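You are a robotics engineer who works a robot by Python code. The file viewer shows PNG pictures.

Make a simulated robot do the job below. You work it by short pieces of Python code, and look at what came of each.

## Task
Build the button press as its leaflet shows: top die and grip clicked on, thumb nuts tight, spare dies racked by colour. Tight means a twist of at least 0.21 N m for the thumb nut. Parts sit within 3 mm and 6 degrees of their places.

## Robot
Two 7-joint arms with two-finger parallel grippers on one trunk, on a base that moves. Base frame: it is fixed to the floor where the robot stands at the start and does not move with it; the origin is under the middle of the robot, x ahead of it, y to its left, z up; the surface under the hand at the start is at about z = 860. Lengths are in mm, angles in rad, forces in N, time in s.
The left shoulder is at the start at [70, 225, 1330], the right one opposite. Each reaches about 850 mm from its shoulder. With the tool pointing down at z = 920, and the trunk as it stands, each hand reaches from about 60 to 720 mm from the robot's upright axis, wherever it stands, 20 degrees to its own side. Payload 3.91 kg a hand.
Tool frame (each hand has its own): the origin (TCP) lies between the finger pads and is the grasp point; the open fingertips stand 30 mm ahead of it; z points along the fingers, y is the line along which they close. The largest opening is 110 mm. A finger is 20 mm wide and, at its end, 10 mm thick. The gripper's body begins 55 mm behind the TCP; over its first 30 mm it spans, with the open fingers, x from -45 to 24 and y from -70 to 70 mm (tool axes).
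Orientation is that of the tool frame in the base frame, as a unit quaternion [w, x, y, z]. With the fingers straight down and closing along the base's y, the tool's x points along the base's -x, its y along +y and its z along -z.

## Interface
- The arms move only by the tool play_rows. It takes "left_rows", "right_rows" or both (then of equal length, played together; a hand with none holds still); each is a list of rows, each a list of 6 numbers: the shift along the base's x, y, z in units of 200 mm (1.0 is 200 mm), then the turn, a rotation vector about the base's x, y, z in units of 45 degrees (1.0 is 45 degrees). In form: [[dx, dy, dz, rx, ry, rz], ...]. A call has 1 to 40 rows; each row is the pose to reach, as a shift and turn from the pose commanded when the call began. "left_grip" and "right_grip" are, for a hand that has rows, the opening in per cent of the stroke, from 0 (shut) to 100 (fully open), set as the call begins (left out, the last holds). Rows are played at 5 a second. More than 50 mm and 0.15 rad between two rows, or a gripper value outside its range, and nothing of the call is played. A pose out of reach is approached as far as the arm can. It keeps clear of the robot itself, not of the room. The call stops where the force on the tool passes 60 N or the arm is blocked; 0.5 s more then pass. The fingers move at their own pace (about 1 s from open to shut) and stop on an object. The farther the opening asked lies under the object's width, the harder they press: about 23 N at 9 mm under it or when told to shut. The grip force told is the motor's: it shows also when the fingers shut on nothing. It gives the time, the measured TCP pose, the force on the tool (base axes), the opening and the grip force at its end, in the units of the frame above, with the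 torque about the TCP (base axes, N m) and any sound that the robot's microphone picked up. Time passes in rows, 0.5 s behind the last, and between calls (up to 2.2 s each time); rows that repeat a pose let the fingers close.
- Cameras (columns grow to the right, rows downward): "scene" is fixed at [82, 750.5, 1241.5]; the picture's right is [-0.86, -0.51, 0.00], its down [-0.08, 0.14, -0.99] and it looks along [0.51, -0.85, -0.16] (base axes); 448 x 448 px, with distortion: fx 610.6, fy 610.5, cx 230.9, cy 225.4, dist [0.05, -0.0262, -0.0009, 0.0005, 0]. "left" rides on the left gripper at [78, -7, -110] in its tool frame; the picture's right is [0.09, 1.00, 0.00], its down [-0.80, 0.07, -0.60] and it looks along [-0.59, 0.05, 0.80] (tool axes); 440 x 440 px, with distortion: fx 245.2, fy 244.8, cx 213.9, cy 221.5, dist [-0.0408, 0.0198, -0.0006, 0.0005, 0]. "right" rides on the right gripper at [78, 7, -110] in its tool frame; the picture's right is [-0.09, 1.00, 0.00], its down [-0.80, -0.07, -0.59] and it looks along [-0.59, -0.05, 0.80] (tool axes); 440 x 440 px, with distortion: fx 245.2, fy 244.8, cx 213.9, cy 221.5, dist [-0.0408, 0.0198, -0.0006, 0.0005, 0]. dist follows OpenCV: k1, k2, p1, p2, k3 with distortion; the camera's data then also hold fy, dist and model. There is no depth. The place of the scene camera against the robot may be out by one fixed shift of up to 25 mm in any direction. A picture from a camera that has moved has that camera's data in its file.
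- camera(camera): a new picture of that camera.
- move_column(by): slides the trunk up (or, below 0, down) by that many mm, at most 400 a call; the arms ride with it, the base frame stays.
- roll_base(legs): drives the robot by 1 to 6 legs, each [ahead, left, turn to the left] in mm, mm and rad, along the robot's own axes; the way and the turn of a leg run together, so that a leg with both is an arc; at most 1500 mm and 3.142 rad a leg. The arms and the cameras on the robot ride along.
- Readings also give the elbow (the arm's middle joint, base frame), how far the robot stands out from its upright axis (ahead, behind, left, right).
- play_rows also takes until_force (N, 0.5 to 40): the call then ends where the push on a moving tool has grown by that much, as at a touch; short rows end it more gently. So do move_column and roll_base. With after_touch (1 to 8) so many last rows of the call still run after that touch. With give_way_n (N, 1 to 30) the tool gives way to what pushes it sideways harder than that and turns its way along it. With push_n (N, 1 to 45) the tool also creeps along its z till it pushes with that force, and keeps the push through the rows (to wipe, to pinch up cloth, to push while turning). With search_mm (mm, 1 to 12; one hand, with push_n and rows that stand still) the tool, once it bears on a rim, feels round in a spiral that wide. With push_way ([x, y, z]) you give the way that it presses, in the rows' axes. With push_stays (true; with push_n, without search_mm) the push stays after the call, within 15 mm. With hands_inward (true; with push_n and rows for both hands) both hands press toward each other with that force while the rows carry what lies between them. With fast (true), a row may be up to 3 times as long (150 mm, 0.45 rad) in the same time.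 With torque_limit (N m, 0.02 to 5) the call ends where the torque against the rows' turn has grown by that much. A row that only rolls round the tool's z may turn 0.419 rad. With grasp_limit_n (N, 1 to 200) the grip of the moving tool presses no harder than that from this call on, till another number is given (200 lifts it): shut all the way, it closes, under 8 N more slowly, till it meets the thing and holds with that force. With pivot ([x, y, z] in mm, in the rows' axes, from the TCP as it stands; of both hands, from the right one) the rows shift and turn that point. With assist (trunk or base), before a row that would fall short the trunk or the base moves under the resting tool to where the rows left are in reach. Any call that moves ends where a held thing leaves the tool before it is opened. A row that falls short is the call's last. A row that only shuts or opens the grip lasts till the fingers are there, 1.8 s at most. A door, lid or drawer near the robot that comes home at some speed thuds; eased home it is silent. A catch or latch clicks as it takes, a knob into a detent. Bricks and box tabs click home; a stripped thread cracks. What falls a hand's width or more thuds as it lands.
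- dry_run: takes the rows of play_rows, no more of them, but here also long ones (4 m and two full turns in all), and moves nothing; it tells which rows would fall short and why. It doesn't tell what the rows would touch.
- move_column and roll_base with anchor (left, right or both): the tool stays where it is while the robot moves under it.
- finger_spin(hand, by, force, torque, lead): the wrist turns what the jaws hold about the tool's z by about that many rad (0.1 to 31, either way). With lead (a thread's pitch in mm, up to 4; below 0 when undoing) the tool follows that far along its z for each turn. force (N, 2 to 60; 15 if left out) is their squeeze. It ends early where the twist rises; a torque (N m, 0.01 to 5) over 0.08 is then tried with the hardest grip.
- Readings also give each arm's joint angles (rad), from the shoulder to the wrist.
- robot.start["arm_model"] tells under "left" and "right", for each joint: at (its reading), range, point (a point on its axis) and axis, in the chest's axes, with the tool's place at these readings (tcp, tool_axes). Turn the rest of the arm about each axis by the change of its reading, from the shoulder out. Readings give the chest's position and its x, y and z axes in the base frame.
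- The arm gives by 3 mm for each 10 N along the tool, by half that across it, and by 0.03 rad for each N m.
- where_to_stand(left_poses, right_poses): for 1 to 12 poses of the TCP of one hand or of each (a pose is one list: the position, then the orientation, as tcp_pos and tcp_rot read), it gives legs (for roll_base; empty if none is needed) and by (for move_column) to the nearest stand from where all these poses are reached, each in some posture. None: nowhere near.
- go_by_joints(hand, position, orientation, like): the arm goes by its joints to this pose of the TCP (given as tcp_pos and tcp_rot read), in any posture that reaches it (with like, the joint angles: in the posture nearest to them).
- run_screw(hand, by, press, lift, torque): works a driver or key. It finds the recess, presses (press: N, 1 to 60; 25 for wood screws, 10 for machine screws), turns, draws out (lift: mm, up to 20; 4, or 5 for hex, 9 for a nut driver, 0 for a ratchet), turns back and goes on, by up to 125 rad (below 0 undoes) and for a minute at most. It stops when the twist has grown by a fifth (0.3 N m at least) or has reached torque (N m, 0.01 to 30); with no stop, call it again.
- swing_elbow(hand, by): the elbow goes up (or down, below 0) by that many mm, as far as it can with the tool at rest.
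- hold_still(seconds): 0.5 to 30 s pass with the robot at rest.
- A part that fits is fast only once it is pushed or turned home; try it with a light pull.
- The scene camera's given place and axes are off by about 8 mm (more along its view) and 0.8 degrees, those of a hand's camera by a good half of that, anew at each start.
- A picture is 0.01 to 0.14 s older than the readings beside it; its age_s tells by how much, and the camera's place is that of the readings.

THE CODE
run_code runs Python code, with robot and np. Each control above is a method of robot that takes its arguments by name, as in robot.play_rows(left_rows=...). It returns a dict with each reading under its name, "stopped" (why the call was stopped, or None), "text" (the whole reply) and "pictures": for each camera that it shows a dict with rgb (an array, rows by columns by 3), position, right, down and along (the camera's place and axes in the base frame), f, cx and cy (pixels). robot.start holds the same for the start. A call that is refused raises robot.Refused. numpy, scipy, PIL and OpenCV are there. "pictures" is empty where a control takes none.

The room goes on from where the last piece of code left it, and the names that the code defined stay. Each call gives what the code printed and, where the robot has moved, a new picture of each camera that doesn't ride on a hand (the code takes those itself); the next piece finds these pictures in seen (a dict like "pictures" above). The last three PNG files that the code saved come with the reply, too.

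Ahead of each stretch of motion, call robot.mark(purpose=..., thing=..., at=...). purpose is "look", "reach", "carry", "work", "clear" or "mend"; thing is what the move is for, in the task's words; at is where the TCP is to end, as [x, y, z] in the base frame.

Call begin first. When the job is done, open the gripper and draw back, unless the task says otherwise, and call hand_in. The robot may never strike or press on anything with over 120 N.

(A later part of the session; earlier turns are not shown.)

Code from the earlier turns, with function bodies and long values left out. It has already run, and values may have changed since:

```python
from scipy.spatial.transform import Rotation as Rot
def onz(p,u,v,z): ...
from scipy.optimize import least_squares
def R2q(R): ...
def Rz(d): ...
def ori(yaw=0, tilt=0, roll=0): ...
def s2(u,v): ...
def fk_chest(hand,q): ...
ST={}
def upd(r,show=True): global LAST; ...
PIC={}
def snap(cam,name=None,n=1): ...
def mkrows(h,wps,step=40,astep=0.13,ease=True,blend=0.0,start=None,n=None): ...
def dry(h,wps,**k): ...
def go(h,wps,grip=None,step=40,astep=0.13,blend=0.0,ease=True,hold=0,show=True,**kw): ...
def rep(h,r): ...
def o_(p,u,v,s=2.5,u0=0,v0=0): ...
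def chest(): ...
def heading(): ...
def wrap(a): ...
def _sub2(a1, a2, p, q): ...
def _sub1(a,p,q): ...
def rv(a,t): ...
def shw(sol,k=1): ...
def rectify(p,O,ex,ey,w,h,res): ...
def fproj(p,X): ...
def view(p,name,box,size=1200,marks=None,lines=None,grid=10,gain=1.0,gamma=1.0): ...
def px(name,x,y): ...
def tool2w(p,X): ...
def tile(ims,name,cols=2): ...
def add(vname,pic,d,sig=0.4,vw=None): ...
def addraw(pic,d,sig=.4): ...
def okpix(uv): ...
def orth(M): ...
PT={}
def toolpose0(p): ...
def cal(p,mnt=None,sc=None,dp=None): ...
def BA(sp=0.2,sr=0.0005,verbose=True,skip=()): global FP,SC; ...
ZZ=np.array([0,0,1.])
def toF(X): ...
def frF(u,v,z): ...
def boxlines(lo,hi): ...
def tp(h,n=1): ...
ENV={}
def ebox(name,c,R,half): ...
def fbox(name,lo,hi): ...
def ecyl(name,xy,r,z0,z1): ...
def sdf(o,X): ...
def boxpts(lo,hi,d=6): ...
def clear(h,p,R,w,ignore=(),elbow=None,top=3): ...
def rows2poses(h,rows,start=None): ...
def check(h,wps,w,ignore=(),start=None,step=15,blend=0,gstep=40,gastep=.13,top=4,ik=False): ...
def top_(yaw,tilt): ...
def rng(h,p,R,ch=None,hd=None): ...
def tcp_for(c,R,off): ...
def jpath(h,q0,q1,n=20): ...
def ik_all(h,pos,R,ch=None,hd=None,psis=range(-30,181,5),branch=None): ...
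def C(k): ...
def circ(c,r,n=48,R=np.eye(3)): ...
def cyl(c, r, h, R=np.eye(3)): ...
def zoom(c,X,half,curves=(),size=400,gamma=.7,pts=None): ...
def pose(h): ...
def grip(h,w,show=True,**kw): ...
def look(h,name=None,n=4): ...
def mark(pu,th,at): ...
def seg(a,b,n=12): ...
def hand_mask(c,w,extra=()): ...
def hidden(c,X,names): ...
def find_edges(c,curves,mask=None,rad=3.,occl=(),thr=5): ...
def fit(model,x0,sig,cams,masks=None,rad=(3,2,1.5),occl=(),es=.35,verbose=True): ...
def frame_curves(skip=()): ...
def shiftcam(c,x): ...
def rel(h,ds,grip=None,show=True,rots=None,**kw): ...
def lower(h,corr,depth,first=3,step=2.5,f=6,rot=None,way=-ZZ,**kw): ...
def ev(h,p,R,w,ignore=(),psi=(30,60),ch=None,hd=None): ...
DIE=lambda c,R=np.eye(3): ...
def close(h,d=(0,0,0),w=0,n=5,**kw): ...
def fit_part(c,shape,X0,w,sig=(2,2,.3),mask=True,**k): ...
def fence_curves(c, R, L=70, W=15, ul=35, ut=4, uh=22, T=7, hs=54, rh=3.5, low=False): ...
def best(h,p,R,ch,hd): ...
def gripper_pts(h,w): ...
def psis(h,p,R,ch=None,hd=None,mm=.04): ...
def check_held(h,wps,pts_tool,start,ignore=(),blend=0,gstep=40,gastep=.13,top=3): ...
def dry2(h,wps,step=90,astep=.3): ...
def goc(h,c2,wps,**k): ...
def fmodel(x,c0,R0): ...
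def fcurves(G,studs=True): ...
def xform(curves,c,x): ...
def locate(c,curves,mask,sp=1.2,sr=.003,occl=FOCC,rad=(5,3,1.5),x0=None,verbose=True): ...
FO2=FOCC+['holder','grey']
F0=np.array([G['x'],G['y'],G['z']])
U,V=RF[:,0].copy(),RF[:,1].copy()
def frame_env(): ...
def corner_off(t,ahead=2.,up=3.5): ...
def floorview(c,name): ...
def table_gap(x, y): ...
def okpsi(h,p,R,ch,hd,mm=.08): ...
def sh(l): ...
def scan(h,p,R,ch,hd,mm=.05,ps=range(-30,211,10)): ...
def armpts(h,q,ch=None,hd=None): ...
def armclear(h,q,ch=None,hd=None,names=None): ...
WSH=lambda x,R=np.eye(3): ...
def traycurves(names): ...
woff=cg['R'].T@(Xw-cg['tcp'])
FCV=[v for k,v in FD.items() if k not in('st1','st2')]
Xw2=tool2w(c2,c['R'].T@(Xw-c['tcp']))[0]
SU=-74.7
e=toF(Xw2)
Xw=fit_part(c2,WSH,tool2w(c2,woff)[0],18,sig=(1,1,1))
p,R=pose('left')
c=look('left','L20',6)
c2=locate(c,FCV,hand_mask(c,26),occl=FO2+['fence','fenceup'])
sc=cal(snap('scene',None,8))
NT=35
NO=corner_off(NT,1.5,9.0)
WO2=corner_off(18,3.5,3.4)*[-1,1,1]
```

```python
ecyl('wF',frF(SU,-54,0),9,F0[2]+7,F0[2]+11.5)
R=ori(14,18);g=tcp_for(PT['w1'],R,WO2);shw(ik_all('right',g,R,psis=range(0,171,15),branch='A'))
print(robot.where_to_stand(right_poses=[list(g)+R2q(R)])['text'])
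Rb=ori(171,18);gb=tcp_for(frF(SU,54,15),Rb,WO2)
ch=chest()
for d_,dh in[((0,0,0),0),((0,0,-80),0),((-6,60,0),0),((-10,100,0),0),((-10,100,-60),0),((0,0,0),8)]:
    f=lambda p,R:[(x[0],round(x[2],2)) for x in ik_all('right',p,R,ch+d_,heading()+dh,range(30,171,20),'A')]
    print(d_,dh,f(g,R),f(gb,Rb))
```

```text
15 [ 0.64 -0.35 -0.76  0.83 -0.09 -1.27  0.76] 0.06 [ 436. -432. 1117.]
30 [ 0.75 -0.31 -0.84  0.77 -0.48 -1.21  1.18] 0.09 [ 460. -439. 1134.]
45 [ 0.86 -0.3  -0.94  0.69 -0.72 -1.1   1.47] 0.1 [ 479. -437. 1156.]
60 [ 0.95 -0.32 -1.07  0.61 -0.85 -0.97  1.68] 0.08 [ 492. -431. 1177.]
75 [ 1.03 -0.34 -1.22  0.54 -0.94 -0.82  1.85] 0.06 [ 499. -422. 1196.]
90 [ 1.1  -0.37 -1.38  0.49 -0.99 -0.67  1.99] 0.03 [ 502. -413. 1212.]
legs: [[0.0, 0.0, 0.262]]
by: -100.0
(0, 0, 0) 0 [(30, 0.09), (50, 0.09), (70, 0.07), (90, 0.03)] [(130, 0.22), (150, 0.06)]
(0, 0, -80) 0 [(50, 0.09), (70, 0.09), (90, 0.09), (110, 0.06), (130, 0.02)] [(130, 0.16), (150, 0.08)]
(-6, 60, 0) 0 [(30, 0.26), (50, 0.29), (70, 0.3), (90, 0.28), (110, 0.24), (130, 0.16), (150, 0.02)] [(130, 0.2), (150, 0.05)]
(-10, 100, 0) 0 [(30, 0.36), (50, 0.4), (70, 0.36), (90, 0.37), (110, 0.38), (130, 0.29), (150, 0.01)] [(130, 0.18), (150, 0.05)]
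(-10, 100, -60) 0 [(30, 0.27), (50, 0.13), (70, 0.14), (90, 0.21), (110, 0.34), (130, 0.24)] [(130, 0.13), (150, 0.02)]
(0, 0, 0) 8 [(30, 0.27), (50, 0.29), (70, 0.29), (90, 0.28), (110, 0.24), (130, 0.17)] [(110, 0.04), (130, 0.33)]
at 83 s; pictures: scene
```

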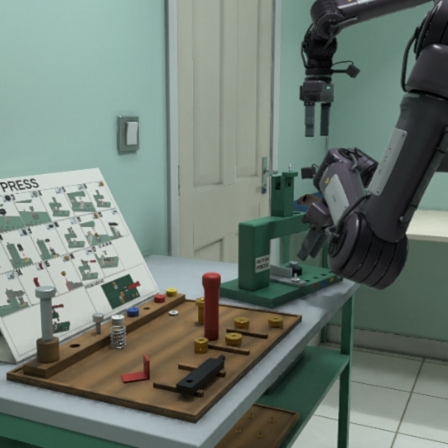

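```python
ch2=ch+Rz(heading())@[0,60,0];hd2=heading()+2.5
for yaw in[-54,-40,-9,15,25]:
    Rr_=top_(yaw,NT);print(yaw,psis('left',tcp_for(frF(SU,-54,27),Rr_,NO),Rr_,ch2,hd2),psis('left',tcp_for(frF(SU,-54,27),Rr_,NO),Rr_))
for p_,R_ in[(g,R),(gb,Rb)]: print([(x[0],round(x[2],2)) for x in ik_all('right',p_,R_,ch2,hd2,range(30,171,10),'A')])
def jpath(h,q0,q1,n=20,ch=None,hd=None):
    ch=chest() if ch is None else ch;C_=Rz(heading() if hd is None else hd);out=[]
    for t in np.linspace(0,1,n):
        q=q0+(q1-q0)*t;p,R,pts,_=fk_chest(h,q); out.append((ch+C_@p,C_@R,ch+C_@pts[3],q))
    return out
q0=np.array(ST['right_joint angles'])
for eP,eR in[([620,-600,1230],ori(10,18)),([640,-420,1230],ori(14,18)),([660,-280,1200],ori(14,18)),([690,-170,1100],ori(14,18))]:
    for ps,q1,m,e in ik_all('right',eP,eR,ch2,hd2,[50,80,110],'A'):
        J=jpath('right',q0,q1,30,ch2,hd2);X=np.array([j[0] for j in J]);Ln=np.linspace(X[0],X[-1],50)
        print(eP,ps,q1.round(1),round(m,2),'dev',round(max(np.linalg.norm(Ln-x,axis=1).min() for x in X)),X.min(0).round(),X.max(0).round(),min(clear('right',j[0],j[1],110)[0] for j in J),min(armclear('right',j[3],ch2,hd2) for j in J))
```

```text
-54 [-20, 10, 20, 30, 40, 50, 60, 70, 80, 90, 100, 110, 120, 130, 140] [-20, 0, 10, 20, 30, 40, 50, 60, 70, 80, 90, 100, 110, 120, 130]
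-40 [-20, -10, 10, 20, 30, 40, 50, 60, 70, 80, 90, 100, 110, 120, 130, 140] [-20, -10, 10, 20, 30, 40, 50, 60, 70, 80, 90, 100, 110, 120, 130, 140]
-9 [-20, -10, 0, 20, 30, 40, 50, 60, 70, 80, 90, 100, 110, 120] [-20, -10, 0, 30, 40, 50, 60, 70, 80, 90, 100, 110, 120, 130, 140]
15 [] [40, 50, 120]
25 [40] [30, 40, 50]
[(30, 0.31), (40, 0.33), (50, 0.35), (60, 0.36), (70, 0.36), (80, 0.36), (90, 0.35), (100, 0.33), (110, 0.31), (120, 0.27), (130, 0.23), (140, 0.13)]
[(120, 0.09), (130, 0.24), (140, 0.24), (150, 0.02)]
[640, -420, 1230] 110 [ 2.3  0.9 -1.8  2.2 -1.5  0.2  2.7] 0.01 dev 99 [ 622. -689. 1164.] [ 677. -416. 1233.] (42.7, 'finger', 'st3') (205, 'j6', 'st3')
[690, -170, 1100] 110 [ 1.7  0.1 -1.7  1.4 -1.4 -0.2  2.8] 0.07 dev 168 [ 658. -708. 1027.] [ 707. -170. 1223.] (1.5, 'finger', 'arm') (60, 'j6', 'earB')
at 83 s; pictures: none, as the robot has not moved
```

```python
cands=[]
for eP in[[640,-620,1200],[700,-600,1180],[640,-450,1230],[700,-420,1220],[700,-300,1200]]:
  for yaw,t in[(20,35),(20,50),(45,35),(70,30)]:
    eR=ori(yaw,t)
    for ps,q1,m,e in ik_all('right',eP,eR,psis=[40,70,100,125],branch='A'):
        if m<.2: continue
        J=jpath('right',q0,q1,15);X=np.array([j[0] for j in J]);Ln=np.linspace(X[0],X[-1],50)
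        cands.append((round(max(np.linalg.norm(Ln-x,axis=1).min() for x in X)),eP,yaw,t,ps,q1.round(1).tolist(),round(m,2),X[:,2].min().round(),X[:,0].max().round(),min(clear('right',j[0],j[1],110)[0] for j in J)))
for c_ in sorted(cands)[:25]: print(c_)
```

```text
(49, [700, -600, 1180], 20, 50, 70, [0.0, 1.2, 0.3, 2.3, -1.2, -0.4, 1.7], 0.26, np.float64(1159.0), np.float64(700.0), (103.6, 'finger', 'earB'))
(83, [700, -300, 1200], 70, 30, 125, [2.2, 0.5, -2.1, 1.8, -0.7, 0.4, 1.9], 0.5, np.float64(1143.0), np.float64(722.0), (76.5, 'finger', 'earB'))
(87, [640, -450, 1230], 70, 30, 100, [2.1, 1.1, -1.7, 2.1, -1.2, 0.4, 1.6], 0.29, np.float64(1181.0), np.float64(668.0), (66.6, 'finger', 'st3'))
(87, [700, -300, 1200], 45, 35, 125, [2.2, 0.5, -2.0, 1.9, -0.8, 0.0, 2.4], 0.54, np.float64(1137.0), np.float64(723.0), (78.2, 'finger', 'earB'))
(88, [640, -450, 1230], 45, 35, 100, [2.1, 1.1, -1.7, 2.3, -1.1, 0.1, 2.1], 0.23, np.float64(1177.0), np.float64(668.0), (60.9, 'finger', 'st3'))
(89, [700, -420, 1220], 70, 30, 125, [2.5, 0.8, -2.3, 1.9, -0.7, 0.5, 1.7], 0.23, np.float64(1157.0), np.float64(700.0), (62.6, 'finger', 'st3'))
(91, [700, -420, 1220], 45, 35, 125, [2.5, 0.8, -2.4, 2.1, -0.7, 0.2, 2.2], 0.21, np.float64(1155.0), np.float64(700.0), (75.3, 'finger', 'st3'))
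(92, [700, -420, 1220], 45, 35, 100, [1.9, 1.0, -1.6, 2.0, -1.1, 0.0, 2.0], 0.33, np.float64(1156.0), np.float64(704.0), (66.9, 'finger', 'st3'))
(92, [700, -420, 1220], 70, 30, 100, [1.9, 0.9, -1.6, 1.9, -1.2, 0.3, 1.5], 0.27, np.float64(1159.0), np.float64(702.0), (53.6, 'finger', 'st3'))
(93, [700, -420, 1220], 20, 35, 125, [2.4, 0.7, -2.1, 2.1, -1.0, -0.0, 2.7], 0.31, np.float64(1145.0), np.float64(700.0), (57.2, 'finger', 'earB'))
(94, [700, -300, 1200], 70, 30, 100, [1.8, 0.6, -1.5, 1.7, -1.2, 0.2, 1.7], 0.29, np.float64(1129.0), np.float64(725.0), (54.0, 'finger', 'earB'))
(98, [700, -420, 1220], 20, 50, 125, [2.5, 0.8, -2.3, 2.3, -0.8, -0.4, 2.7], 0.23, np.float64(1138.0), np.float64(703.0), (72.4, 'finger', 'earB'))
(102, [700, -300, 1200], 45, 35, 100, [1.8, 0.6, -1.5, 1.9, -1.2, -0.1, 2.2], 0.28, np.float64(1121.0), np.float64(725.0), (60.3, 'finger', 'earB'))
(103, [700, -420, 1220], 20, 50, 100, [1.8, 0.9, -1.6, 2.3, -1.2, -0.5, 2.6], 0.26, np.float64(1134.0), np.float64(707.0), (70.4, 'finger', 'earB'))
(136, [700, -600, 1180], 70, 30, 100, [2.1, 1.3, -2.0, 1.8, -1.2, 0.5, 1.1], 0.24, np.float64(1146.0), np.float64(700.0), (118.0, 'finger', 'earB'))
(150, [700, -600, 1180], 20, 35, 100, [2.5, 1.4, -2.3, 2.2, -1.1, -0.1, 2.1], 0.25, np.float64(1133.0), np.float64(700.0), (97.7, 'finger', 'earB'))
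at 83 s; pictures: none, as the robot has not moved
```

```python
NT=33;NO=corner_off(NT,1.5,9.0)
NUT=lambda x,R=np.eye(3):[circ(x,13.7,36,R),circ(x,3.3,16,R)]
Rg=top_(-8,NT);g=tcp_for(PT['nutC'],Rg,NO)
w=[([525,-300,995],None),([520,-120,985],Rg),(g+[0,0,45],Rg),(g+[0,0,15],Rg)]
check('left',w,40,['nutC'],blend=.7);dry('left',w+[(g,Rg)],blend=.7)
mark('reach','thumb nut',g)
go('left',w,grip=40,blend=.7,step=42);print(ST['left_elbow'])
c=look('left','L21',6)
Xn=fit_part(c,NUT,PT['nutC'],40,sig=(2,2,.5),rad=(5,3,1.5));g=tcp_for(Xn,c['R'],NO);d=g-c['tcp'];print(d)
view(c,'a.png',(0,0,440,290),1300,lines=[fproj(c,l) for l in NUT(Xn)+NUT(PT['nutB'])+[circ(PT['tdie'],11),circ(PT['grip'],13)]],grid=20)
```

```text
clear [(18.0, 'finger', 'grip', [536.0, -73.0, 949.0]), (19.9, 'finger', 'tray', [539.0, -64.0, 917.0]), (20.3, 'finger', 'tdie', [539.0, -64.0, 917.0]), (46.4, 'cam', 'shelf', [547.0, -381.0, 977.0])]
11 every row is in reach
t=85.3 stop=None left p=[537.57284804 -62.24003999 916.85424009] z=[ 0.542 -0.074 -0.837] x=[ 0.829 -0.115  0.547] F=[1.0, -0.4, 0.1] M=[0.02, -0.01, -0.03] w=39.7 gf=0.1 q=[-0.56, 0.54, 0.11, 2.2, -0.68, -0.85, -2.31]
  >> left joints allow a turn about the tool's z of: [1.222, -1.571]
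[92.3, 35.1, 1103.8]
fit n 54 med 0.35 x [546.485 -66.061 873.406] sd [0.144 0.142 1.282]
[ -0.6159993   -2.49912246 -22.05755038]
at 85 s; pictures: scene, a.png
```

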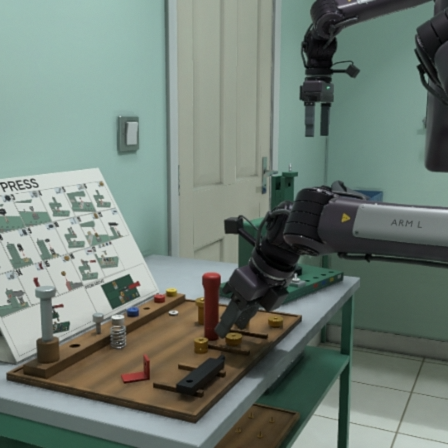

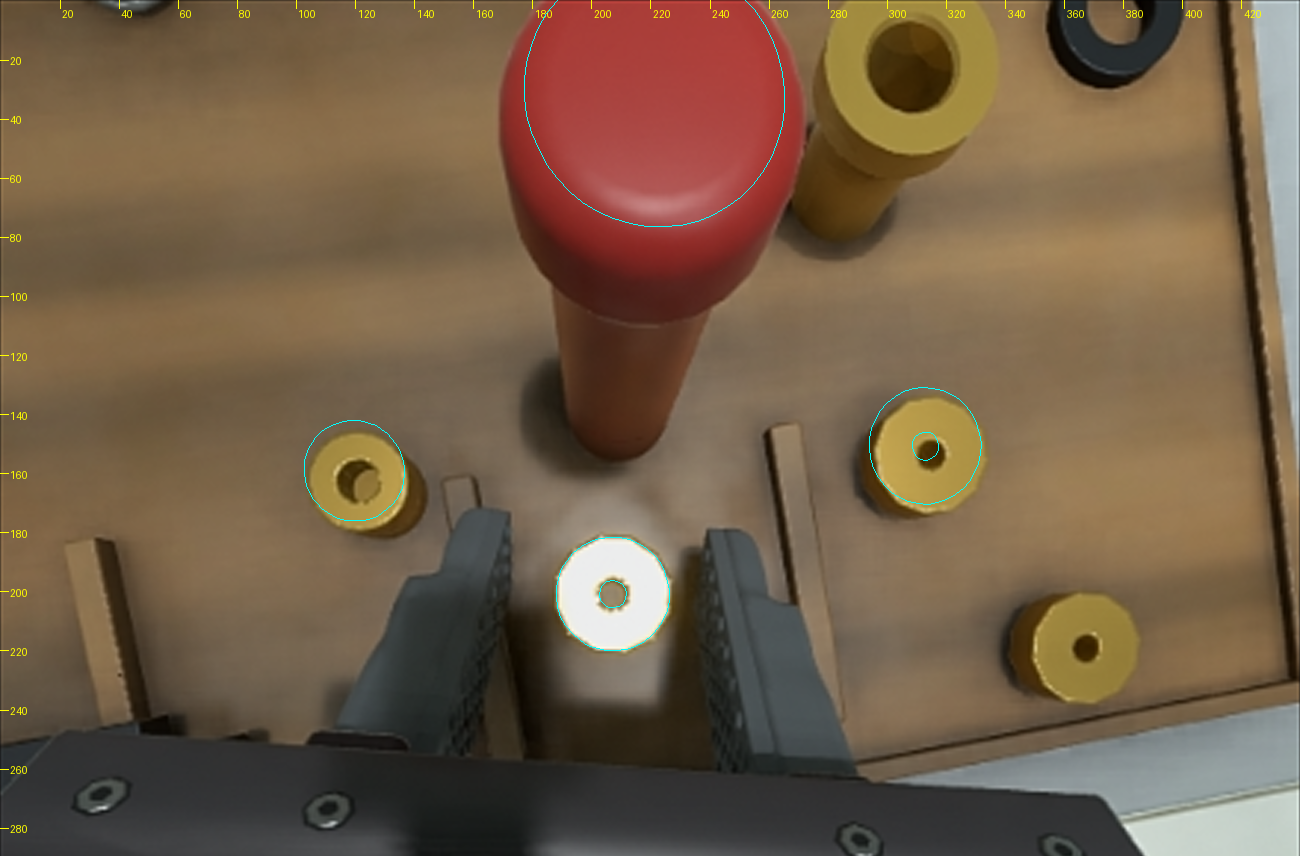

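```python
print([onz(c,u/2.955,v/2.955,872).round(1) for u,v in[(443,479),(474,477),(520,755),(767,425),(797,423)]])
xn=fit(lambda x:[circ([x[0],x[1],880],x[2],36),circ([x[0],x[1],880],x[3],16)],[*Xn[:2],13.2,3.2],[2,2,1,1],[c],[hand_mask(c,40)])
Xn=np.array([xn[0],xn[1],880]);NR=xn[2]
NUT=lambda x,R=np.eye(3):[circ(x,NR,36,R),circ(x,xn[3],16,R)]
NO=corner_off(NT,1.5,7.5);g=tcp_for(Xn,c['R'],NO);d=g-c['tcp'];print(d)
lower('left',[d[0]*.8,d[1]*.8,0],-d[2],first=5,step=3,f=3,grip=36)
close('left',[0,0,0.3],n=4)
cg=look('left','g_nutC',4)
xx=fit(lambda x:NUT(np.array([x[0],x[1],880])),tool2w(cg,NO)[0][:2],[2,2],[cg],[None])
noff=cg['R'].T@(np.array([*xx,880])-cg['tcp']);print(noff,NO,'corner z',tool2w(cg,[-10,0,30])[0])
view(cg,'a.png',(150,140,260,250),700,lines=[fproj(cg,l) for l in NUT(np.array([*xx,880]))],grid=20)
```

```text
[array([576.3, -27.4, 872. ]), array([576.4, -34.8, 872. ]), array([508.4, -41. , 872. ]), array([ 585.2, -106.4,  872. ]), array([ 585.3, -113.9,  872. ])]
fit n 54 med 0.2 x [546.344 -65.866  13.129   3.767] sd [0.108 0.115 0.095 0.138]
[ -0.762234    -2.30507393 -13.96369828]
t=86.7 stop=None left p=[537.26127248 -64.9055119  902.14420488] z=[ 0.54  -0.073 -0.838] x=[ 0.83  -0.114  0.545] F=[-0.6, -0.4, 0.6] M=[0.01, 0.02, 0.0] w=35.8 gf=0.0 q=[-0.56, 0.55, 0.06, 2.17, -0.6, -0.83, -2.37]
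  >> left joints allow a turn about the tool's z of: [1.047, -1.571]
t=88.1 stop=None left p=[538.24501058 -64.2037608  903.31325109] z=[ 0.54  -0.072 -0.839] x=[ 0.831 -0.115  0.544] F=[-0.2, 0.8, -0.1] M=[0.01, -0.02, 0.0] w=25.1 gf=22.8 q=[-0.56, 0.55, 0.06, 2.17, -0.6, -0.84, -2.36]
  >> left joints allow a turn about the tool's z of: [1.047, -1.571]
fit n 54 med 0.19 x [547.168 -65.219] sd [0.096 0.102]
[-5.4220014   0.0653144  24.55860017] [-4.65720139  0.         24.52692929] corner z [546.30972504 -65.02057952 872.94338409]
at 88 s; pictures: scene, a.png
```

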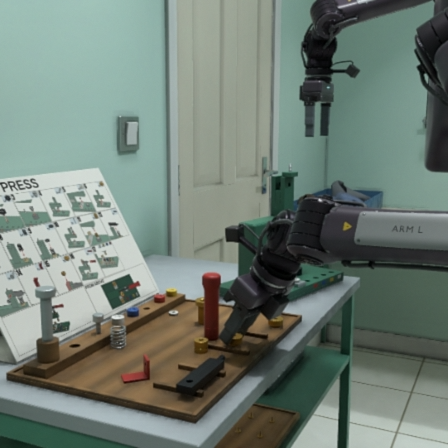

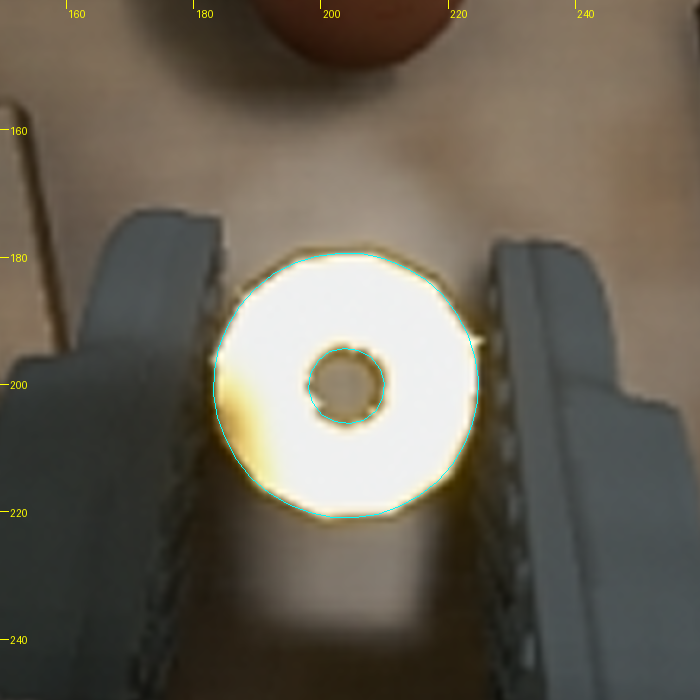

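```python
nR=cg['R'].T@np.eye(3)
q0=np.array(ST['right_joint angles']);eP=np.array([705,-290,1228.]);eR=ori(35,38)
for ps,q1,m,e in ik_all('right',eP,eR,psis=[100,110,120,130],branch='A'):
    J=jpath('right',q0,q1,30);X=np.array([j[0] for j in J]);print(ps,q1.round(2),round(m,2),X[:,2].min().round(),min(clear('right',j[0],j[1],110)[0] for j in J),min(armclear('right',j[3]) for j in J))
q1=ik_all('right',eP,eR,psis=[120],branch='A')[0][1]
R=ori(14,18);g=tcp_for(PT['w1'],R,WO2)
mark('reach','washer',g)
try:
    r=upd(robot.go_by_joints(hand='right',position=eP.tolist(),orientation=R2q(eR),like=q1.tolist()),False);rep('right',r);print(ST['right_elbow'])
    cr=look('right','R4',6);view(cr,'a.png',(0,0,440,290),1100,grid=20,lines=[fproj(cr,l) for l in traycurves(['w1','red','blue','yellow','white'])])
    dry('right',[(g+[0,0,90],R),(g,R)])
except robot.Refused as e: print('refused',e)
```

```text
100 [ 1.8   0.52 -1.45  1.87 -1.29 -0.24  2.4 ] 0.18 1124.0 (77.4, 'finger', 'earB') (168, 'j6', 'st3')
110 [ 1.97  0.52 -1.65  1.89 -1.15 -0.15  2.46] 0.32 1132.0 (83.7, 'finger', 'earB') (170, 'j6', 'st3')
120 [ 2.14  0.49 -1.85  1.91 -1.   -0.07  2.53] 0.47 1139.0 (83.5, 'finger', 'earB') (170, 'j6', 'st3')
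130 [ 2.3   0.43 -2.04  1.93 -0.84  0.01  2.61] 0.39 1144.0 (78.3, 'finger', 'earB') (167, 'j6', 'st3')
t=94.0 stop=None right p=[ 704.78095464 -288.95267277 1227.50714086] z=[ 0.504  0.354 -0.788] x=[-0.648 -0.448 -0.616] F=[0.1, 0.1, -0.1] M=[0.02, 0.02, 0.01] w=110.1 gf=0.1 q=[2.08, 0.5, -1.78, 1.91, -1.05, -0.1, 2.51]
[517.0, -667.4, 1463.4]
11 right hand would fall short: row 9, 11 (row 9: the arm would meet the robot's body; short by 3.0 mm and 0.0 rad; the last pose is in reach with the trunk moved by -50.0 mm; with assist the robot looks for a place from which the rows are in reach)
at 94 s; pictures: scene, a.png
```

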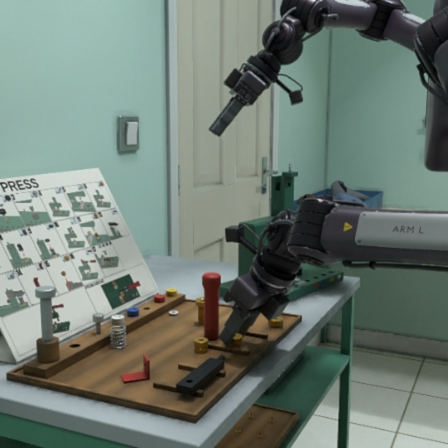

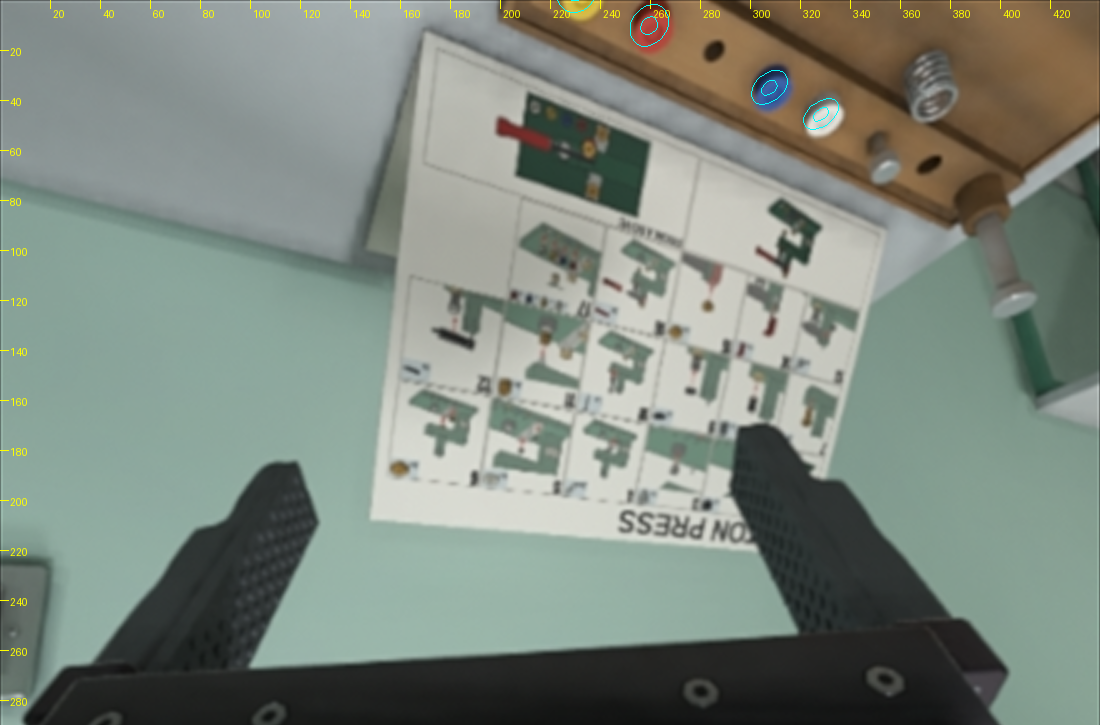

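```python
for yaw,t in[(18,18),(16,22),(20,22),(14,25)]:
    o=corner_off(t,3.2,3.4)*[-1,1,1];R=ori(yaw,t);g=tcp_for(PT['w1'],R,o);print(yaw,t,clear('right',g,R,24,['w1','tray','table']))
    dry('right',[(g+[-5,-15,90],R),(g+[0,0,30],R),(g+[1,1,-3],R)],blend=.6)
```

```text
18 18 [(1.1, 'finger', 'rail'), (10.6, 'finger', 'red'), (33.1, 'finger', 'yellow')]
11 right hand would fall short: row 10, 11 (row 10: the arm would meet the robot's body; short by 15.0 mm and 0.0 rad; the last pose is in reach with the trunk moved by -50.0 mm; with assist the robot looks for a place from which the rows are in reach)
16 22 [(2.2, 'finger', 'rail'), (11.5, 'finger', 'red'), (30.5, 'body', 'bush')]
11 every row is in reach
20 22 [(0.9, 'finger', 'rail'), (10.1, 'finger', 'red'), (29.2, 'finger', 'bush')]
11 every row is in reach
14 25 [(3.3, 'finger', 'rail'), (12.2, 'finger', 'red'), (27.6, 'body', 'bush')]
11 every row is in reach
at 94 s; pictures: scene
```

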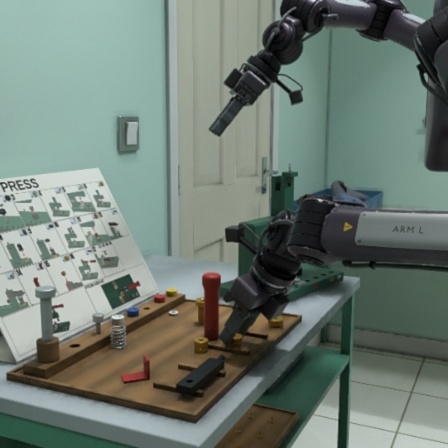

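```python
c18=cal(PIC['L18']);print([ (onz(c18,u,v,881)+[2.2,-.3,0]).round(1) for u,v in[(60,154.5),(379,161),(60,86),(379,95)]])
WO2=corner_off(23,2.8,3.5)*[-1,1,1];Rg=ori(12,23);g=tcp_for(PT['w1'],Rg,WO2)
w=[(g+[-5,-15,100],Rg),(g+[-2,0,45],Rg),(g+[-2,0,20],Rg)]
dry('right',w+[(g+[1,1,-3],Rg)],blend=.6);check('right',w,27,['w1'],blend=.6)
go('right',w,grip=27,blend=.6);print(ST['right_elbow'],armclear('right',ST['right_joint angles']))
cr=look('right','R5',8);tc=traycurves(['w1','red','blue','yellow','white'])
c2=locate(cr,tc,hand_mask(cr,27),occl=(),sr=.002,rad=(5,3,2))
view(c2,'a.png',(0,0,440,290),1300,grid=20,lines=[fproj(c2,l) for l in tc]+[fproj(c2,tool2w(c2,[[10,s_*13.5,-20],[10,s_*13.5,30],[-10,s_*13.5,30],[-10,s_*13.5,-20]])) for s_ in(1,-1)])
```

```text
[array([725. ,  19.4, 881. ]), array([ 746.1, -185.9,  881. ]), array([765.7,  21.4, 881. ]), array([ 787.4, -177.8,  881. ])]
11 right hand would fall short: row 11 (row 11: the arm would meet the robot's body; short by 7.0 mm and 0.0 rad; another posture of the arm reaches the last pose; with assist the robot looks for a place from which the rows are in reach)
clear [(13.0, 'finger', 'red', [715.0, -140.0, 918.0]), (14.5, 'finger', 'rail', [715.0, -140.0, 918.0]), (20.8, 'finger', 'tray', [715.0, -140.0, 918.0]), (43.5, 'finger', 'yellow', [715.0, -142.0, 943.0])]
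t=96.8 stop=None right p=[ 711.85700616 -139.88328458  918.44396971] z=[ 0.382  0.078 -0.921] x=[-0.898 -0.203 -0.39 ] F=[1.4, -0.2, 0.7] M=[0.02, 0.02, 0.0] w=27.7 gf=0.1 q=[1.28, -0.3, -1.76, 0.77, -1.05, -0.45, 2.45]
  >> right joints allow a turn about the tool's z of: [1.745, -0.873]
[524.2, -429.8, 1246.5] (80, 'elbow', 'st3')
fit n 194 med 0.36 x [ 3.406 -1.812  0.16  -0.004  0.04  -0.001] sd [0.26  0.187 0.483 0.002 0.009 0.002]
at 97 s; pictures: scene, a.png
```

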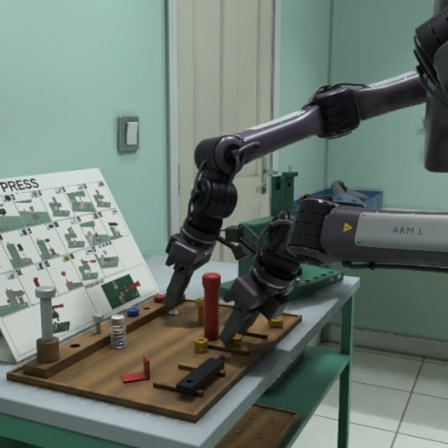

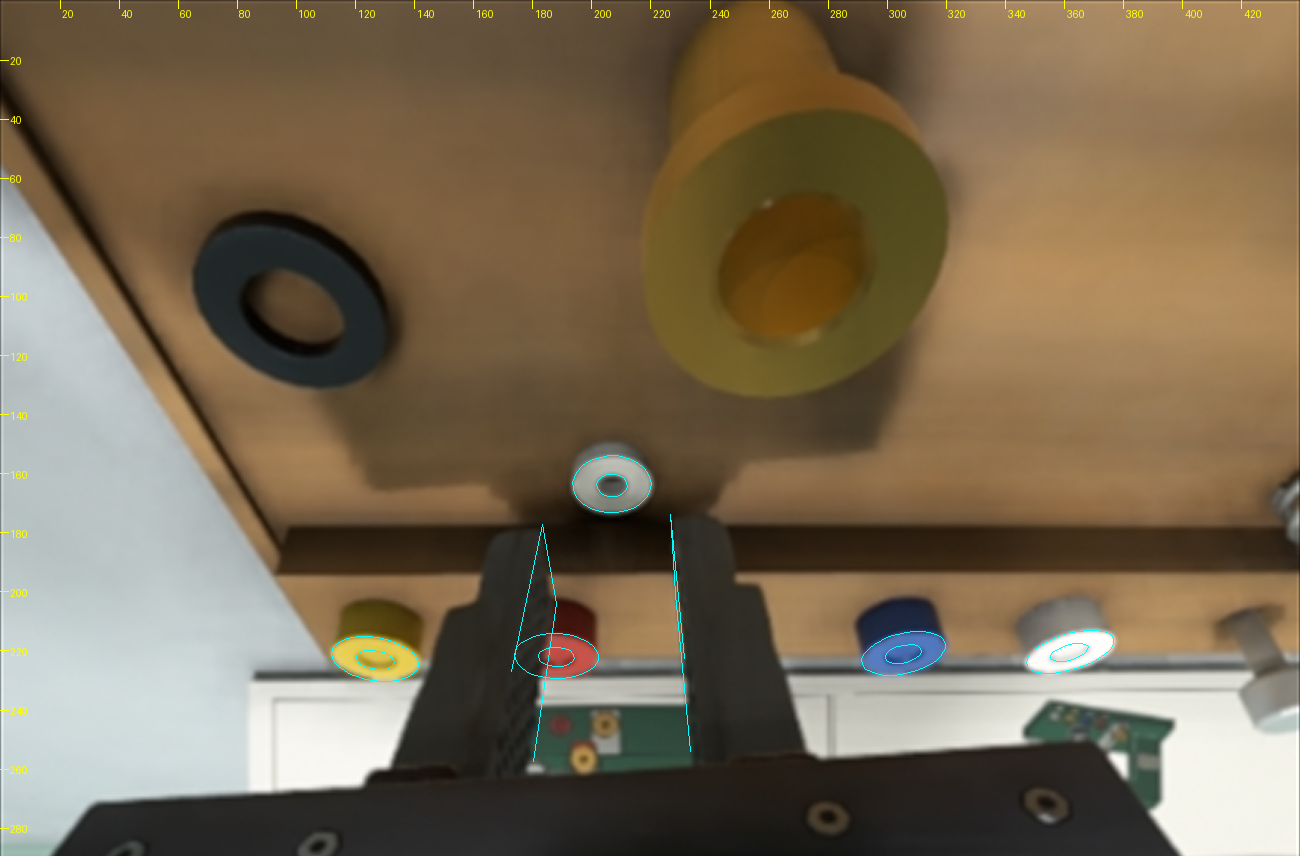

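```python
def rob(r,s=2.): return np.sign(r)*s*np.sqrt(np.log1p((r/s)**2))
def fit(model,x0,sig,cams,masks=None,rad=(3,2,1.5),occl=(),es=.5,verbose=True):
    x0=np.array(x0,float);x=x0.copy();sig=np.array(sig,float)
    for r_ in rad:
        cv0=model(x);E=[find_edges(c,cv0,None if masks is None else masks[k],r_,occl) for k,c in enumerate(cams)]
        offs=np.cumsum([0]+[len(q) for q in cv0]);EI=[(np.array([offs[a]+b for a,b,_,_ in e],int),np.array([q[2] for q in e]),np.array([q[3] for q in e])) for e in E]
        def res(y):
            Xa=np.vstack(model(y));o=[rob(((fproj(c,Xa[i])-uv)*nn).sum(1)/es/max(1,r_/2),1.5) for c,(i,uv,nn) in zip(cams,EI) if len(i)]
            return np.concatenate(o+[(y-x0)/sig*2])
        ft=least_squares(res,x,x_scale=sig);x=ft.x
    n=sum(len(e) for e in E)
    if verbose: print('fit n',n,'med',(np.median(np.abs(ft.fun[:n]))*es).round(2),'x',x.round(3),'sd',(2*np.sqrt(np.diag(np.linalg.inv(ft.jac.T@ft.jac)))).round(3))
    return x
TN=['w1','w2','red','blue','yellow','white','ring','bush','tdie','nutA','nutB','pin','spring','ram']
RAD={'w':(9,3.5),'die':(10.8,4.7),'ring':(16,8.5),'bush':(16.7,8.5),'tdie':(10.8,4.5),'nut':(13.1,3.5),'pin':(8,),'spring':(12.3,),'ram':(12.7,)}
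kind=lambda n:{'w1':'w','w2':'w','red':'die','blue':'die','yellow':'die','white':'die','nutA':'nut','nutB':'nut'}.get(n,n)
KK=list(RAD);views={'L1':110,'L2':110,'L6':60,'L11':40,'L17':28,'L18':28,'L21':40,'R0':110,'R5':27}
def tunpack(y):
    P_={n:np.r_[y[2*i:2*i+2],y[2*len(TN)+KK.index(kind(n))]] for i,n in enumerate(TN)};j=2*len(TN)+len(KK);Rd={}
    for k in KK: Rd[k]=y[j:j+len(RAD[k])];j+=len(RAD[k])
    return P_,Rd,y[j:].reshape(-1,6)
y0=np.r_[np.concatenate([PT[n][:2] for n in TN]),[[PT[n][2] for n in TN if kind(n)==k][0] for k in KK],np.concatenate([RAD[k] for k in KK]),np.zeros(6*len(views))]
sy_=np.r_[[1.5]*(2*len(TN)),[1.5]*len(KK),[.6]*sum(len(v) for v in RAD.values()),np.tile([1,1,1,.002,.002,.002],len(views))]
def tcurves(P_,Rd): return [circ(P_[n],r_,24) for n in TN for r_ in Rd[kind(n)]],[n for n in TN for r_ in Rd[kind(n)]]
bc={k:cal(PIC[k]) for k in views};mk_={k:hand_mask(bc[k],w_) for k,w_ in views.items()};y=y0.copy()
for r_ in(4,2.5,1.5):
    P_,Rd,D_=tunpack(y);cv0,own=tcurves(P_,Rd);EI={}
    for i,k in enumerate(views):
        e=find_edges(shiftcam(bc[k],D_[i]),cv0,mk_[k],r_ if k not in('L1','R0','L2') else min(r_,1.5),['grip'])
        e=[q for q in e if not(own[q[0]]=='w2' and k in('L21','R5'))]
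        EI[k]=(np.array([25*a+b for a,b,_,_ in e]),np.array([q[2] for q in e]),np.array([q[3] for q in e]))
    def res(y):
        P_,Rd,D_=tunpack(y);Xa=np.vstack(tcurves(P_,Rd)[0])
        return np.concatenate([rob(((fproj(shiftcam(bc[k],D_[i]),Xa[EI[k][0]])-EI[k][1])*EI[k][2]).sum(1)/.5/max(1,r_/2),1.5) for i,k in enumerate(views)]+[(y-y0)/sy_*2])
    y=least_squares(res,y,x_scale=sy_,max_nfev=10).x
P_,Rd,D_=tunpack(y)
for n in TN: print(n,P_[n].round(1),(P_[n]-PT[n]).round(1))
print({k:v.round(1).tolist() for k,v in Rd.items()})
for i,k in enumerate(views): print(k,len(EI[k][0]),D_[i].round(4))
c2=shiftcam(bc['R5'],D_[-1]);view(c2,'a.png',(0,0,440,290),1300,grid=20,lines=[fproj(c2,l) for l in tcurves(P_,Rd)[0] if ((l[0]-c2['position'])@c2['along'])>40 and abs(fproj(c2,l)).max()<600])
```

```text
w1 [ 721.7 -138.8  870.7] [-0.9  0.1  0.5]
w2 [707.  -72.8 870.7] [-1.   0.2  0.5]
red [ 762.2 -149.2  893.5] [-0.8 -0.2  1.2]
blue [752.5 -57.6 893.5] [-1.1  0.4  1.2]
yellow [ 767.1 -195.   893.5] [-1.4  0.4  1.2]
white [747.6 -11.8 893.5] [-1.2  0.2  1.2]
ring [ 685.  -199.4  869.5] [-0.5 -0.3 -1.1]
bush [ 644.8 -127.6  909.2] [-0.5  0.  -0.3]
tdie [576.  -10.4 884.9] [-0.9  0.1 -0.1]
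nutA [ 527.6 -179.6  880.1] [-1.1 -0.3  0.1]
nutB [ 576.1 -142.2  880.1] [-0.8 -0.1  0.1]
pin [742.1  42.9 913.9] [-0.7  0.2  0.9]
spring [704.6  39.7 896.9] [ 0.4  0.7 -0. ]
ram [729.9 162.3 988.7] [-0.2 -0.   0.3]
{'w': [9.0, 3.5], 'die': [10.9, 5.3], 'ring': [16.7, 7.5], 'bush': [16.9, 8.4], 'tdie': [10.7, 4.6], 'nut': [13.4, 3.2], 'pin': [8.6], 'spring': [11.2], 'ram': [13.6]}
L1 472 [-0.6884 -0.0797  0.4733 -0.0013  0.0018 -0.0013]
L2 430 [ 0.0144  0.3169 -0.0419  0.0002 -0.     -0.0007]
L6 353 [-0.5349 -0.1673 -0.2402 -0.0005  0.0001 -0.    ]
L11 205 [ 0.8897  0.6325  0.0193  0.     -0.0001  0.0003]
L17 313 [ 0.9688 -0.1685  0.3961  0.0005 -0.0002 -0.0003]
L18 348 [ 0.8826 -0.3017 -0.6661  0.0005 -0.0003  0.0004]
L21 202 [ 1.3715  0.8056  0.0242  0.0008 -0.0006 -0.0001]
R0 256 [ 0.527   0.1785 -0.1426 -0.0006 -0.0002  0.0004]
R5 261 [ 1.3035 -1.7769 -0.4347  0.0001  0.0001  0.0004]
at 97 s; pictures: a.png
```

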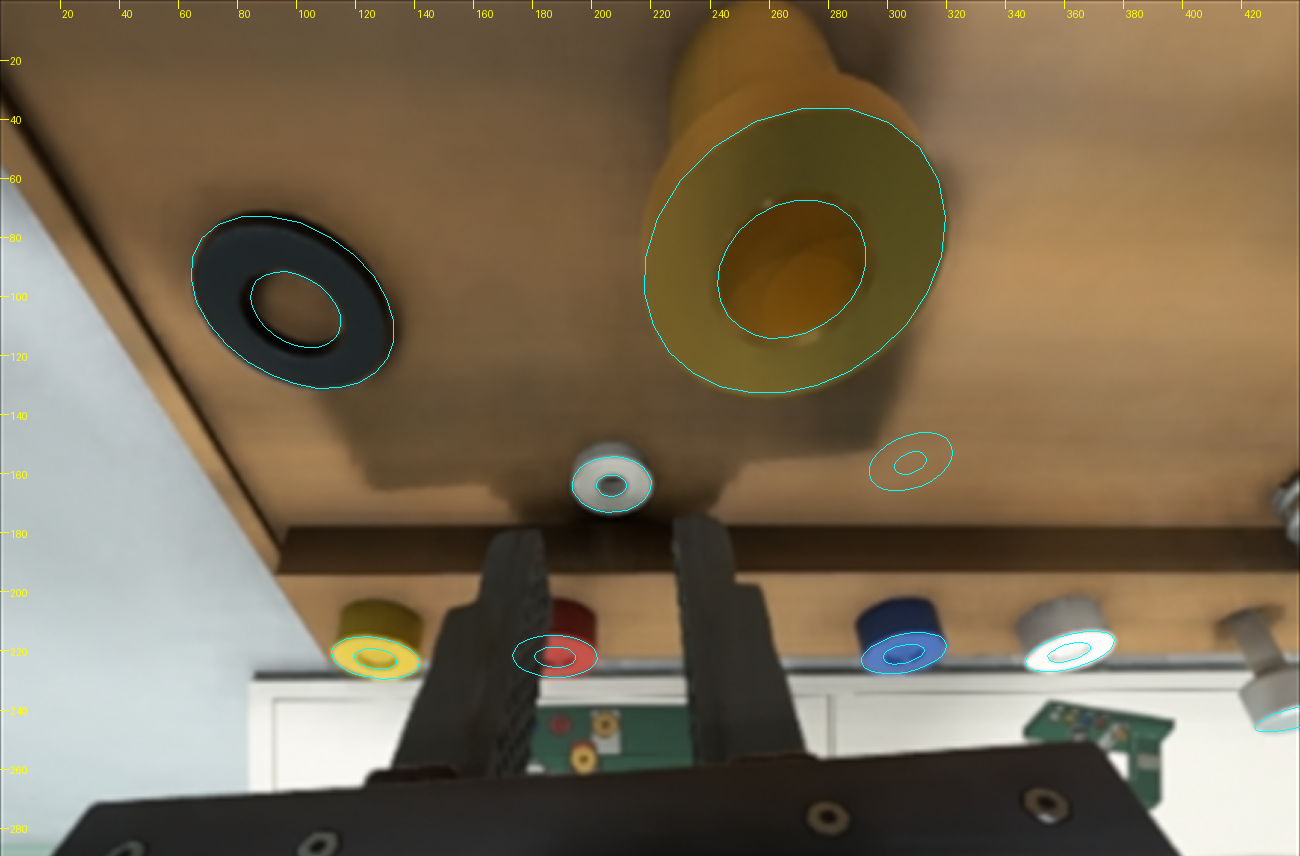

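```python
for n in TN:
    PT[n]=P_[n].copy()
PT['ring'][2]=870.6;PT['spring'][:2]=[703.8,39.4]
def traycurves(names): return [circ(PT[n],r_,32) for n in names for r_ in (Rd[kind(n)] if n!='ring' else (16.2,8.3))]
ebox('rail',[747.3,-8,873.5],Rz(5.9),[20.3,207,8])
for n in ['red','blue','yellow','white']: ecyl(n,PT[n],11,881,893.5)
ENV.pop('nutC')
mark('carry','thumb nut',frF(SU,-54,40));p,R=pose('left');go('left',[(p+[-4,0,32],None)],step=20)
WO2=corner_off(23,3.5,3.5)*[-1,1,1];Rg=ori(8,23);g=tcp_for(PT['w1'],Rg,WO2);print(clear('right',g,Rg,27,['w1','tray','table']))
mark('reach','washer',g)
r=upd(robot.move_column(by=-50,anchor='both'),False);rep('right',r);rep('left',r);print(ST['chest position'])
dry('right',[(g+[0,0,10],Rg),(g+[1,1,-4],Rg)],step=8)
```

```text
t=98.5 stop=None left p=[533.64106029 -66.49257221 934.31706428] z=[ 0.54  -0.074 -0.838] x=[ 0.83  -0.115  0.545] F=[0.3, -0.2, 0.3] M=[0.0, -0.01, -0.03] w=25.1 gf=22.9 q=[-0.56, 0.55, 0.13, 2.26, -0.76, -0.88, -2.22]
  >> left joints allow a turn about the tool's z of: [1.222, -1.745]
[(2.8, 'finger', 'rail'), (14.1, 'finger', 'red'), (29.7, 'finger', 'ring')]
t=100.0 stop=None right p=[ 711.94240735 -141.7777319   920.88695421] z=[ 0.384  0.075 -0.92 ] x=[-0.899 -0.197 -0.391] F=[0.6, 0.0, -0.3] M=[0.0, -0.03, -0.02] w=27.7 gf=0.0 q=[1.35, -0.26, -1.68, 0.88, -1.17, -0.47, 2.52]
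t=100.0 stop=None left p=[533.225431   -66.70599324 935.47412254] z=[ 0.54  -0.075 -0.838] x=[ 0.83  -0.114  0.546] F=[-1.0, -0.8, 0.4] M=[0.01, 0.04, 0.01] w=25.1 gf=22.7 q=[-0.44, 0.55, 0.23, 2.36, -1.16, -0.92, -1.87]
[180.7, -339.5, 1283.1]
5 every row is in reach
at 100 s; pictures: scene
```

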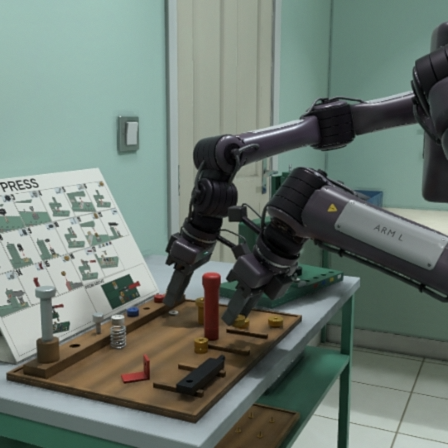

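```python
tc=traycurves(['w1','red','blue','yellow','white','bush'])
cr=look('right',None,8);c2=locate(cr,tc,hand_mask(cr,27),occl=(),sr=.002,rad=(6,3,1.5))
d=g-c2['tcp'];rot=Rot.from_matrix(Rg@c2['R'].T).as_rotvec();print(d,rot)
lower('right',[d[0]*.9,d[1]*.9,0],-d[2]+3.5,first=12,step=1.7,f=2.5,rot=rot)
ct=look('right',None,6);c2=locate(ct,tc,hand_mask(ct,27),occl=(),sr=.002,rad=(6,3,1.5));print('washer in tool',c2['R'].T@(PT['w1']-c2['tcp']),WO2,'corner',tool2w(c2,[10,0,30])[0])
view(c2,'a.png',(100,80,330,270),900,grid=20,lines=[fproj(c2,l) for l in tc])
```

```text
fit n 273 med 0.37 x [ 1.585 -0.941 -2.065  0.001  0.001  0.   ] sd [0.126 0.096 0.163 0.001 0.002 0.001]
[  2.73984339   2.53762863 -20.21962163] [ 0.00675899  0.00117262 -0.0725287 ]
t=102.4 stop=stopped in row 9 (right hand): the force on the tool changed by as much as was asked; the commanded pose now lies on the row's line, as far along as the tool got right p=[ 714.92724739 -139.36697304  898.92715167] z=[ 0.389  0.055 -0.92 ] x=[-0.911 -0.129 -0.393] F=[0.2, -0.3, 0.4] M=[0.04, 0.01, 0.02] w=27.7 gf=0.1 q=[1.31, -0.31, -1.69, 0.78, -1.13, -0.49, 2.53]
  >> right joints allow a turn about the tool's z of: [1.396, -0.873]
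  >> stopped in row 9 (right hand): the force on the tool changed by as much as was asked; the commanded pose now lies on the row's line, as far along as the tool got
fit n 258 med 0.42 x [ 1.403  0.641  0.363  0.     0.001 -0.   ] sd [0.156 0.088 0.146 0.001 0.001 0.001]
washer in tool [ 5.56871693 -0.66511292 28.01121061] [ 5.41067406  0.         28.14579196] corner [ 718.34587503 -138.60584908  867.17857183]
at 102 s; pictures: scene, a.png
```

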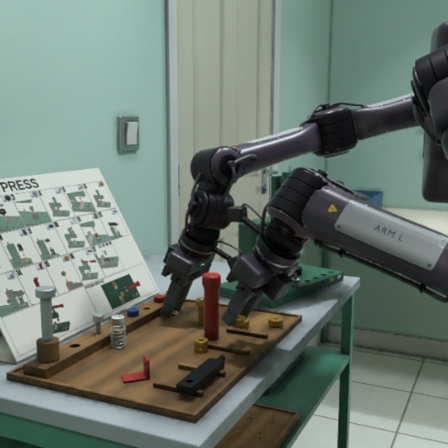

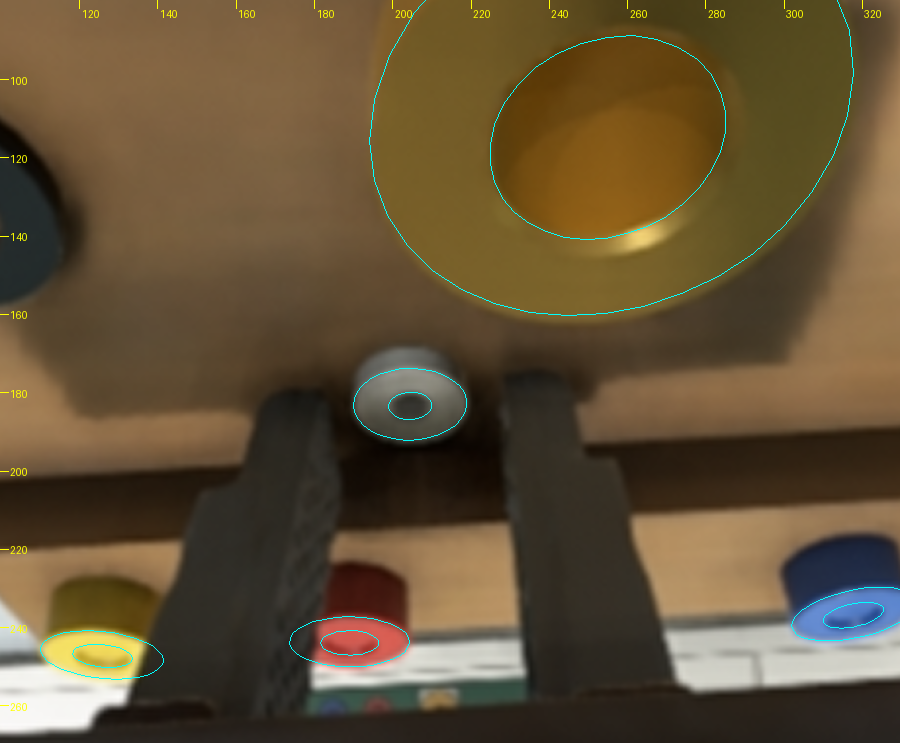

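```python
close('right',[0,-.3,.4],n=4)
cg=look('right','g_w1',8)
X0=tool2w(cg,[5.57,0,28.2])[0]
xx=fit(lambda x:WSH(np.array([x[0],x[1],X0[2]])),X0[:2],[1.5,1.5],[cg],[None]);woff2=cg['R'].T@(np.array([*xx,X0[2]])-cg['tcp']);wR2=cg['R'].T.copy();print(woff2)
view(cg,'a.png',(160,140,250,230),600,lines=[fproj(cg,l) for l in WSH(np.array([*xx,X0[2]]))])
ENV.pop('w1')
Rp=ori(171,20.5);hov=tcp_for(frF(SU,54,25.5+4.5+8),Rp,woff2);fin=tcp_for(frF(SU,54,11),Rp,woff2)
p,R=pose('right')
w=[(p+[-3,0,45],None),([735,-190,1010],ori(40,20)),([770,-290,1030],ori(100,15)),([760,-390,990],ori(155,15)),(hov+V*22+[0,0,15],ori(171,18)),(hov,Rp)]
check('right',w,16,['tray','table'],blend=.7);dry('right',w+[(fin,Rp)],blend=.7)
for p_,R_ in w+[(fin,Rp)]: print(psis('right',p_,R_))
```

```text
t=103.8 stop=None right p=[ 714.38317456 -139.61036876  898.8998152 ] z=[ 0.388  0.055 -0.92 ] x=[-0.911 -0.13  -0.392] F=[0.3, 0.1, 0.4] M=[-0.02, 0.03, 0.0] w=15.9 gf=22.7 q=[1.31, -0.31, -1.69, 0.78, -1.13, -0.49, 2.53]
  >> right joints allow a turn about the tool's z of: [1.396, -0.873]
fit n 43 med 0.56 x [ 720.566 -139.428] sd [0.278 0.226]
[ 4.86378503 -0.47852602 28.50084997]
clear [(8.5, 'finger', 'rail', [714.0, -140.0, 912.0]), (10.9, 'finger', 'st2', [700.0, -416.0, 948.0]), (14.0, 'finger', 'fenceup', [700.0, -416.0, 948.0]), (14.5, 'body', 'arm', [700.0, -416.0, 948.0])]
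26 every row is in reach
Traceback (most recent call last):
  File "code72", line 12, in <module>
    for p_,R_ in w+[(fin,Rp)]: print(psis('right',p_,R_))
                                     ~~~~^^^^^^^^^^^^^^^
  File "code37", line 3, in psis
    return [x[0] for x in ik_all(h,p,R,ch,hd,range(-20,151,10),'A') if x[2]>mm]
                          ~~~~~~^^^^^^^^^^^^^^^^^^^^^^^^^^^^^^^^^^^
  File "code21", line 4, in ik_all
    C=Rz(hd); pc=C.T@(np.array(pos,float)-ch); Rt=C.T@R; sg=1 if h=='left' else -1
                                                  ~~~^~
ValueError: matmul: Input operand 1 does not have enough dimensions (has 0, gufunc core with signature (n?,k),(k,m?)->(n?,m?) requires 1)
at 104 s; pictures: scene, a.png
```

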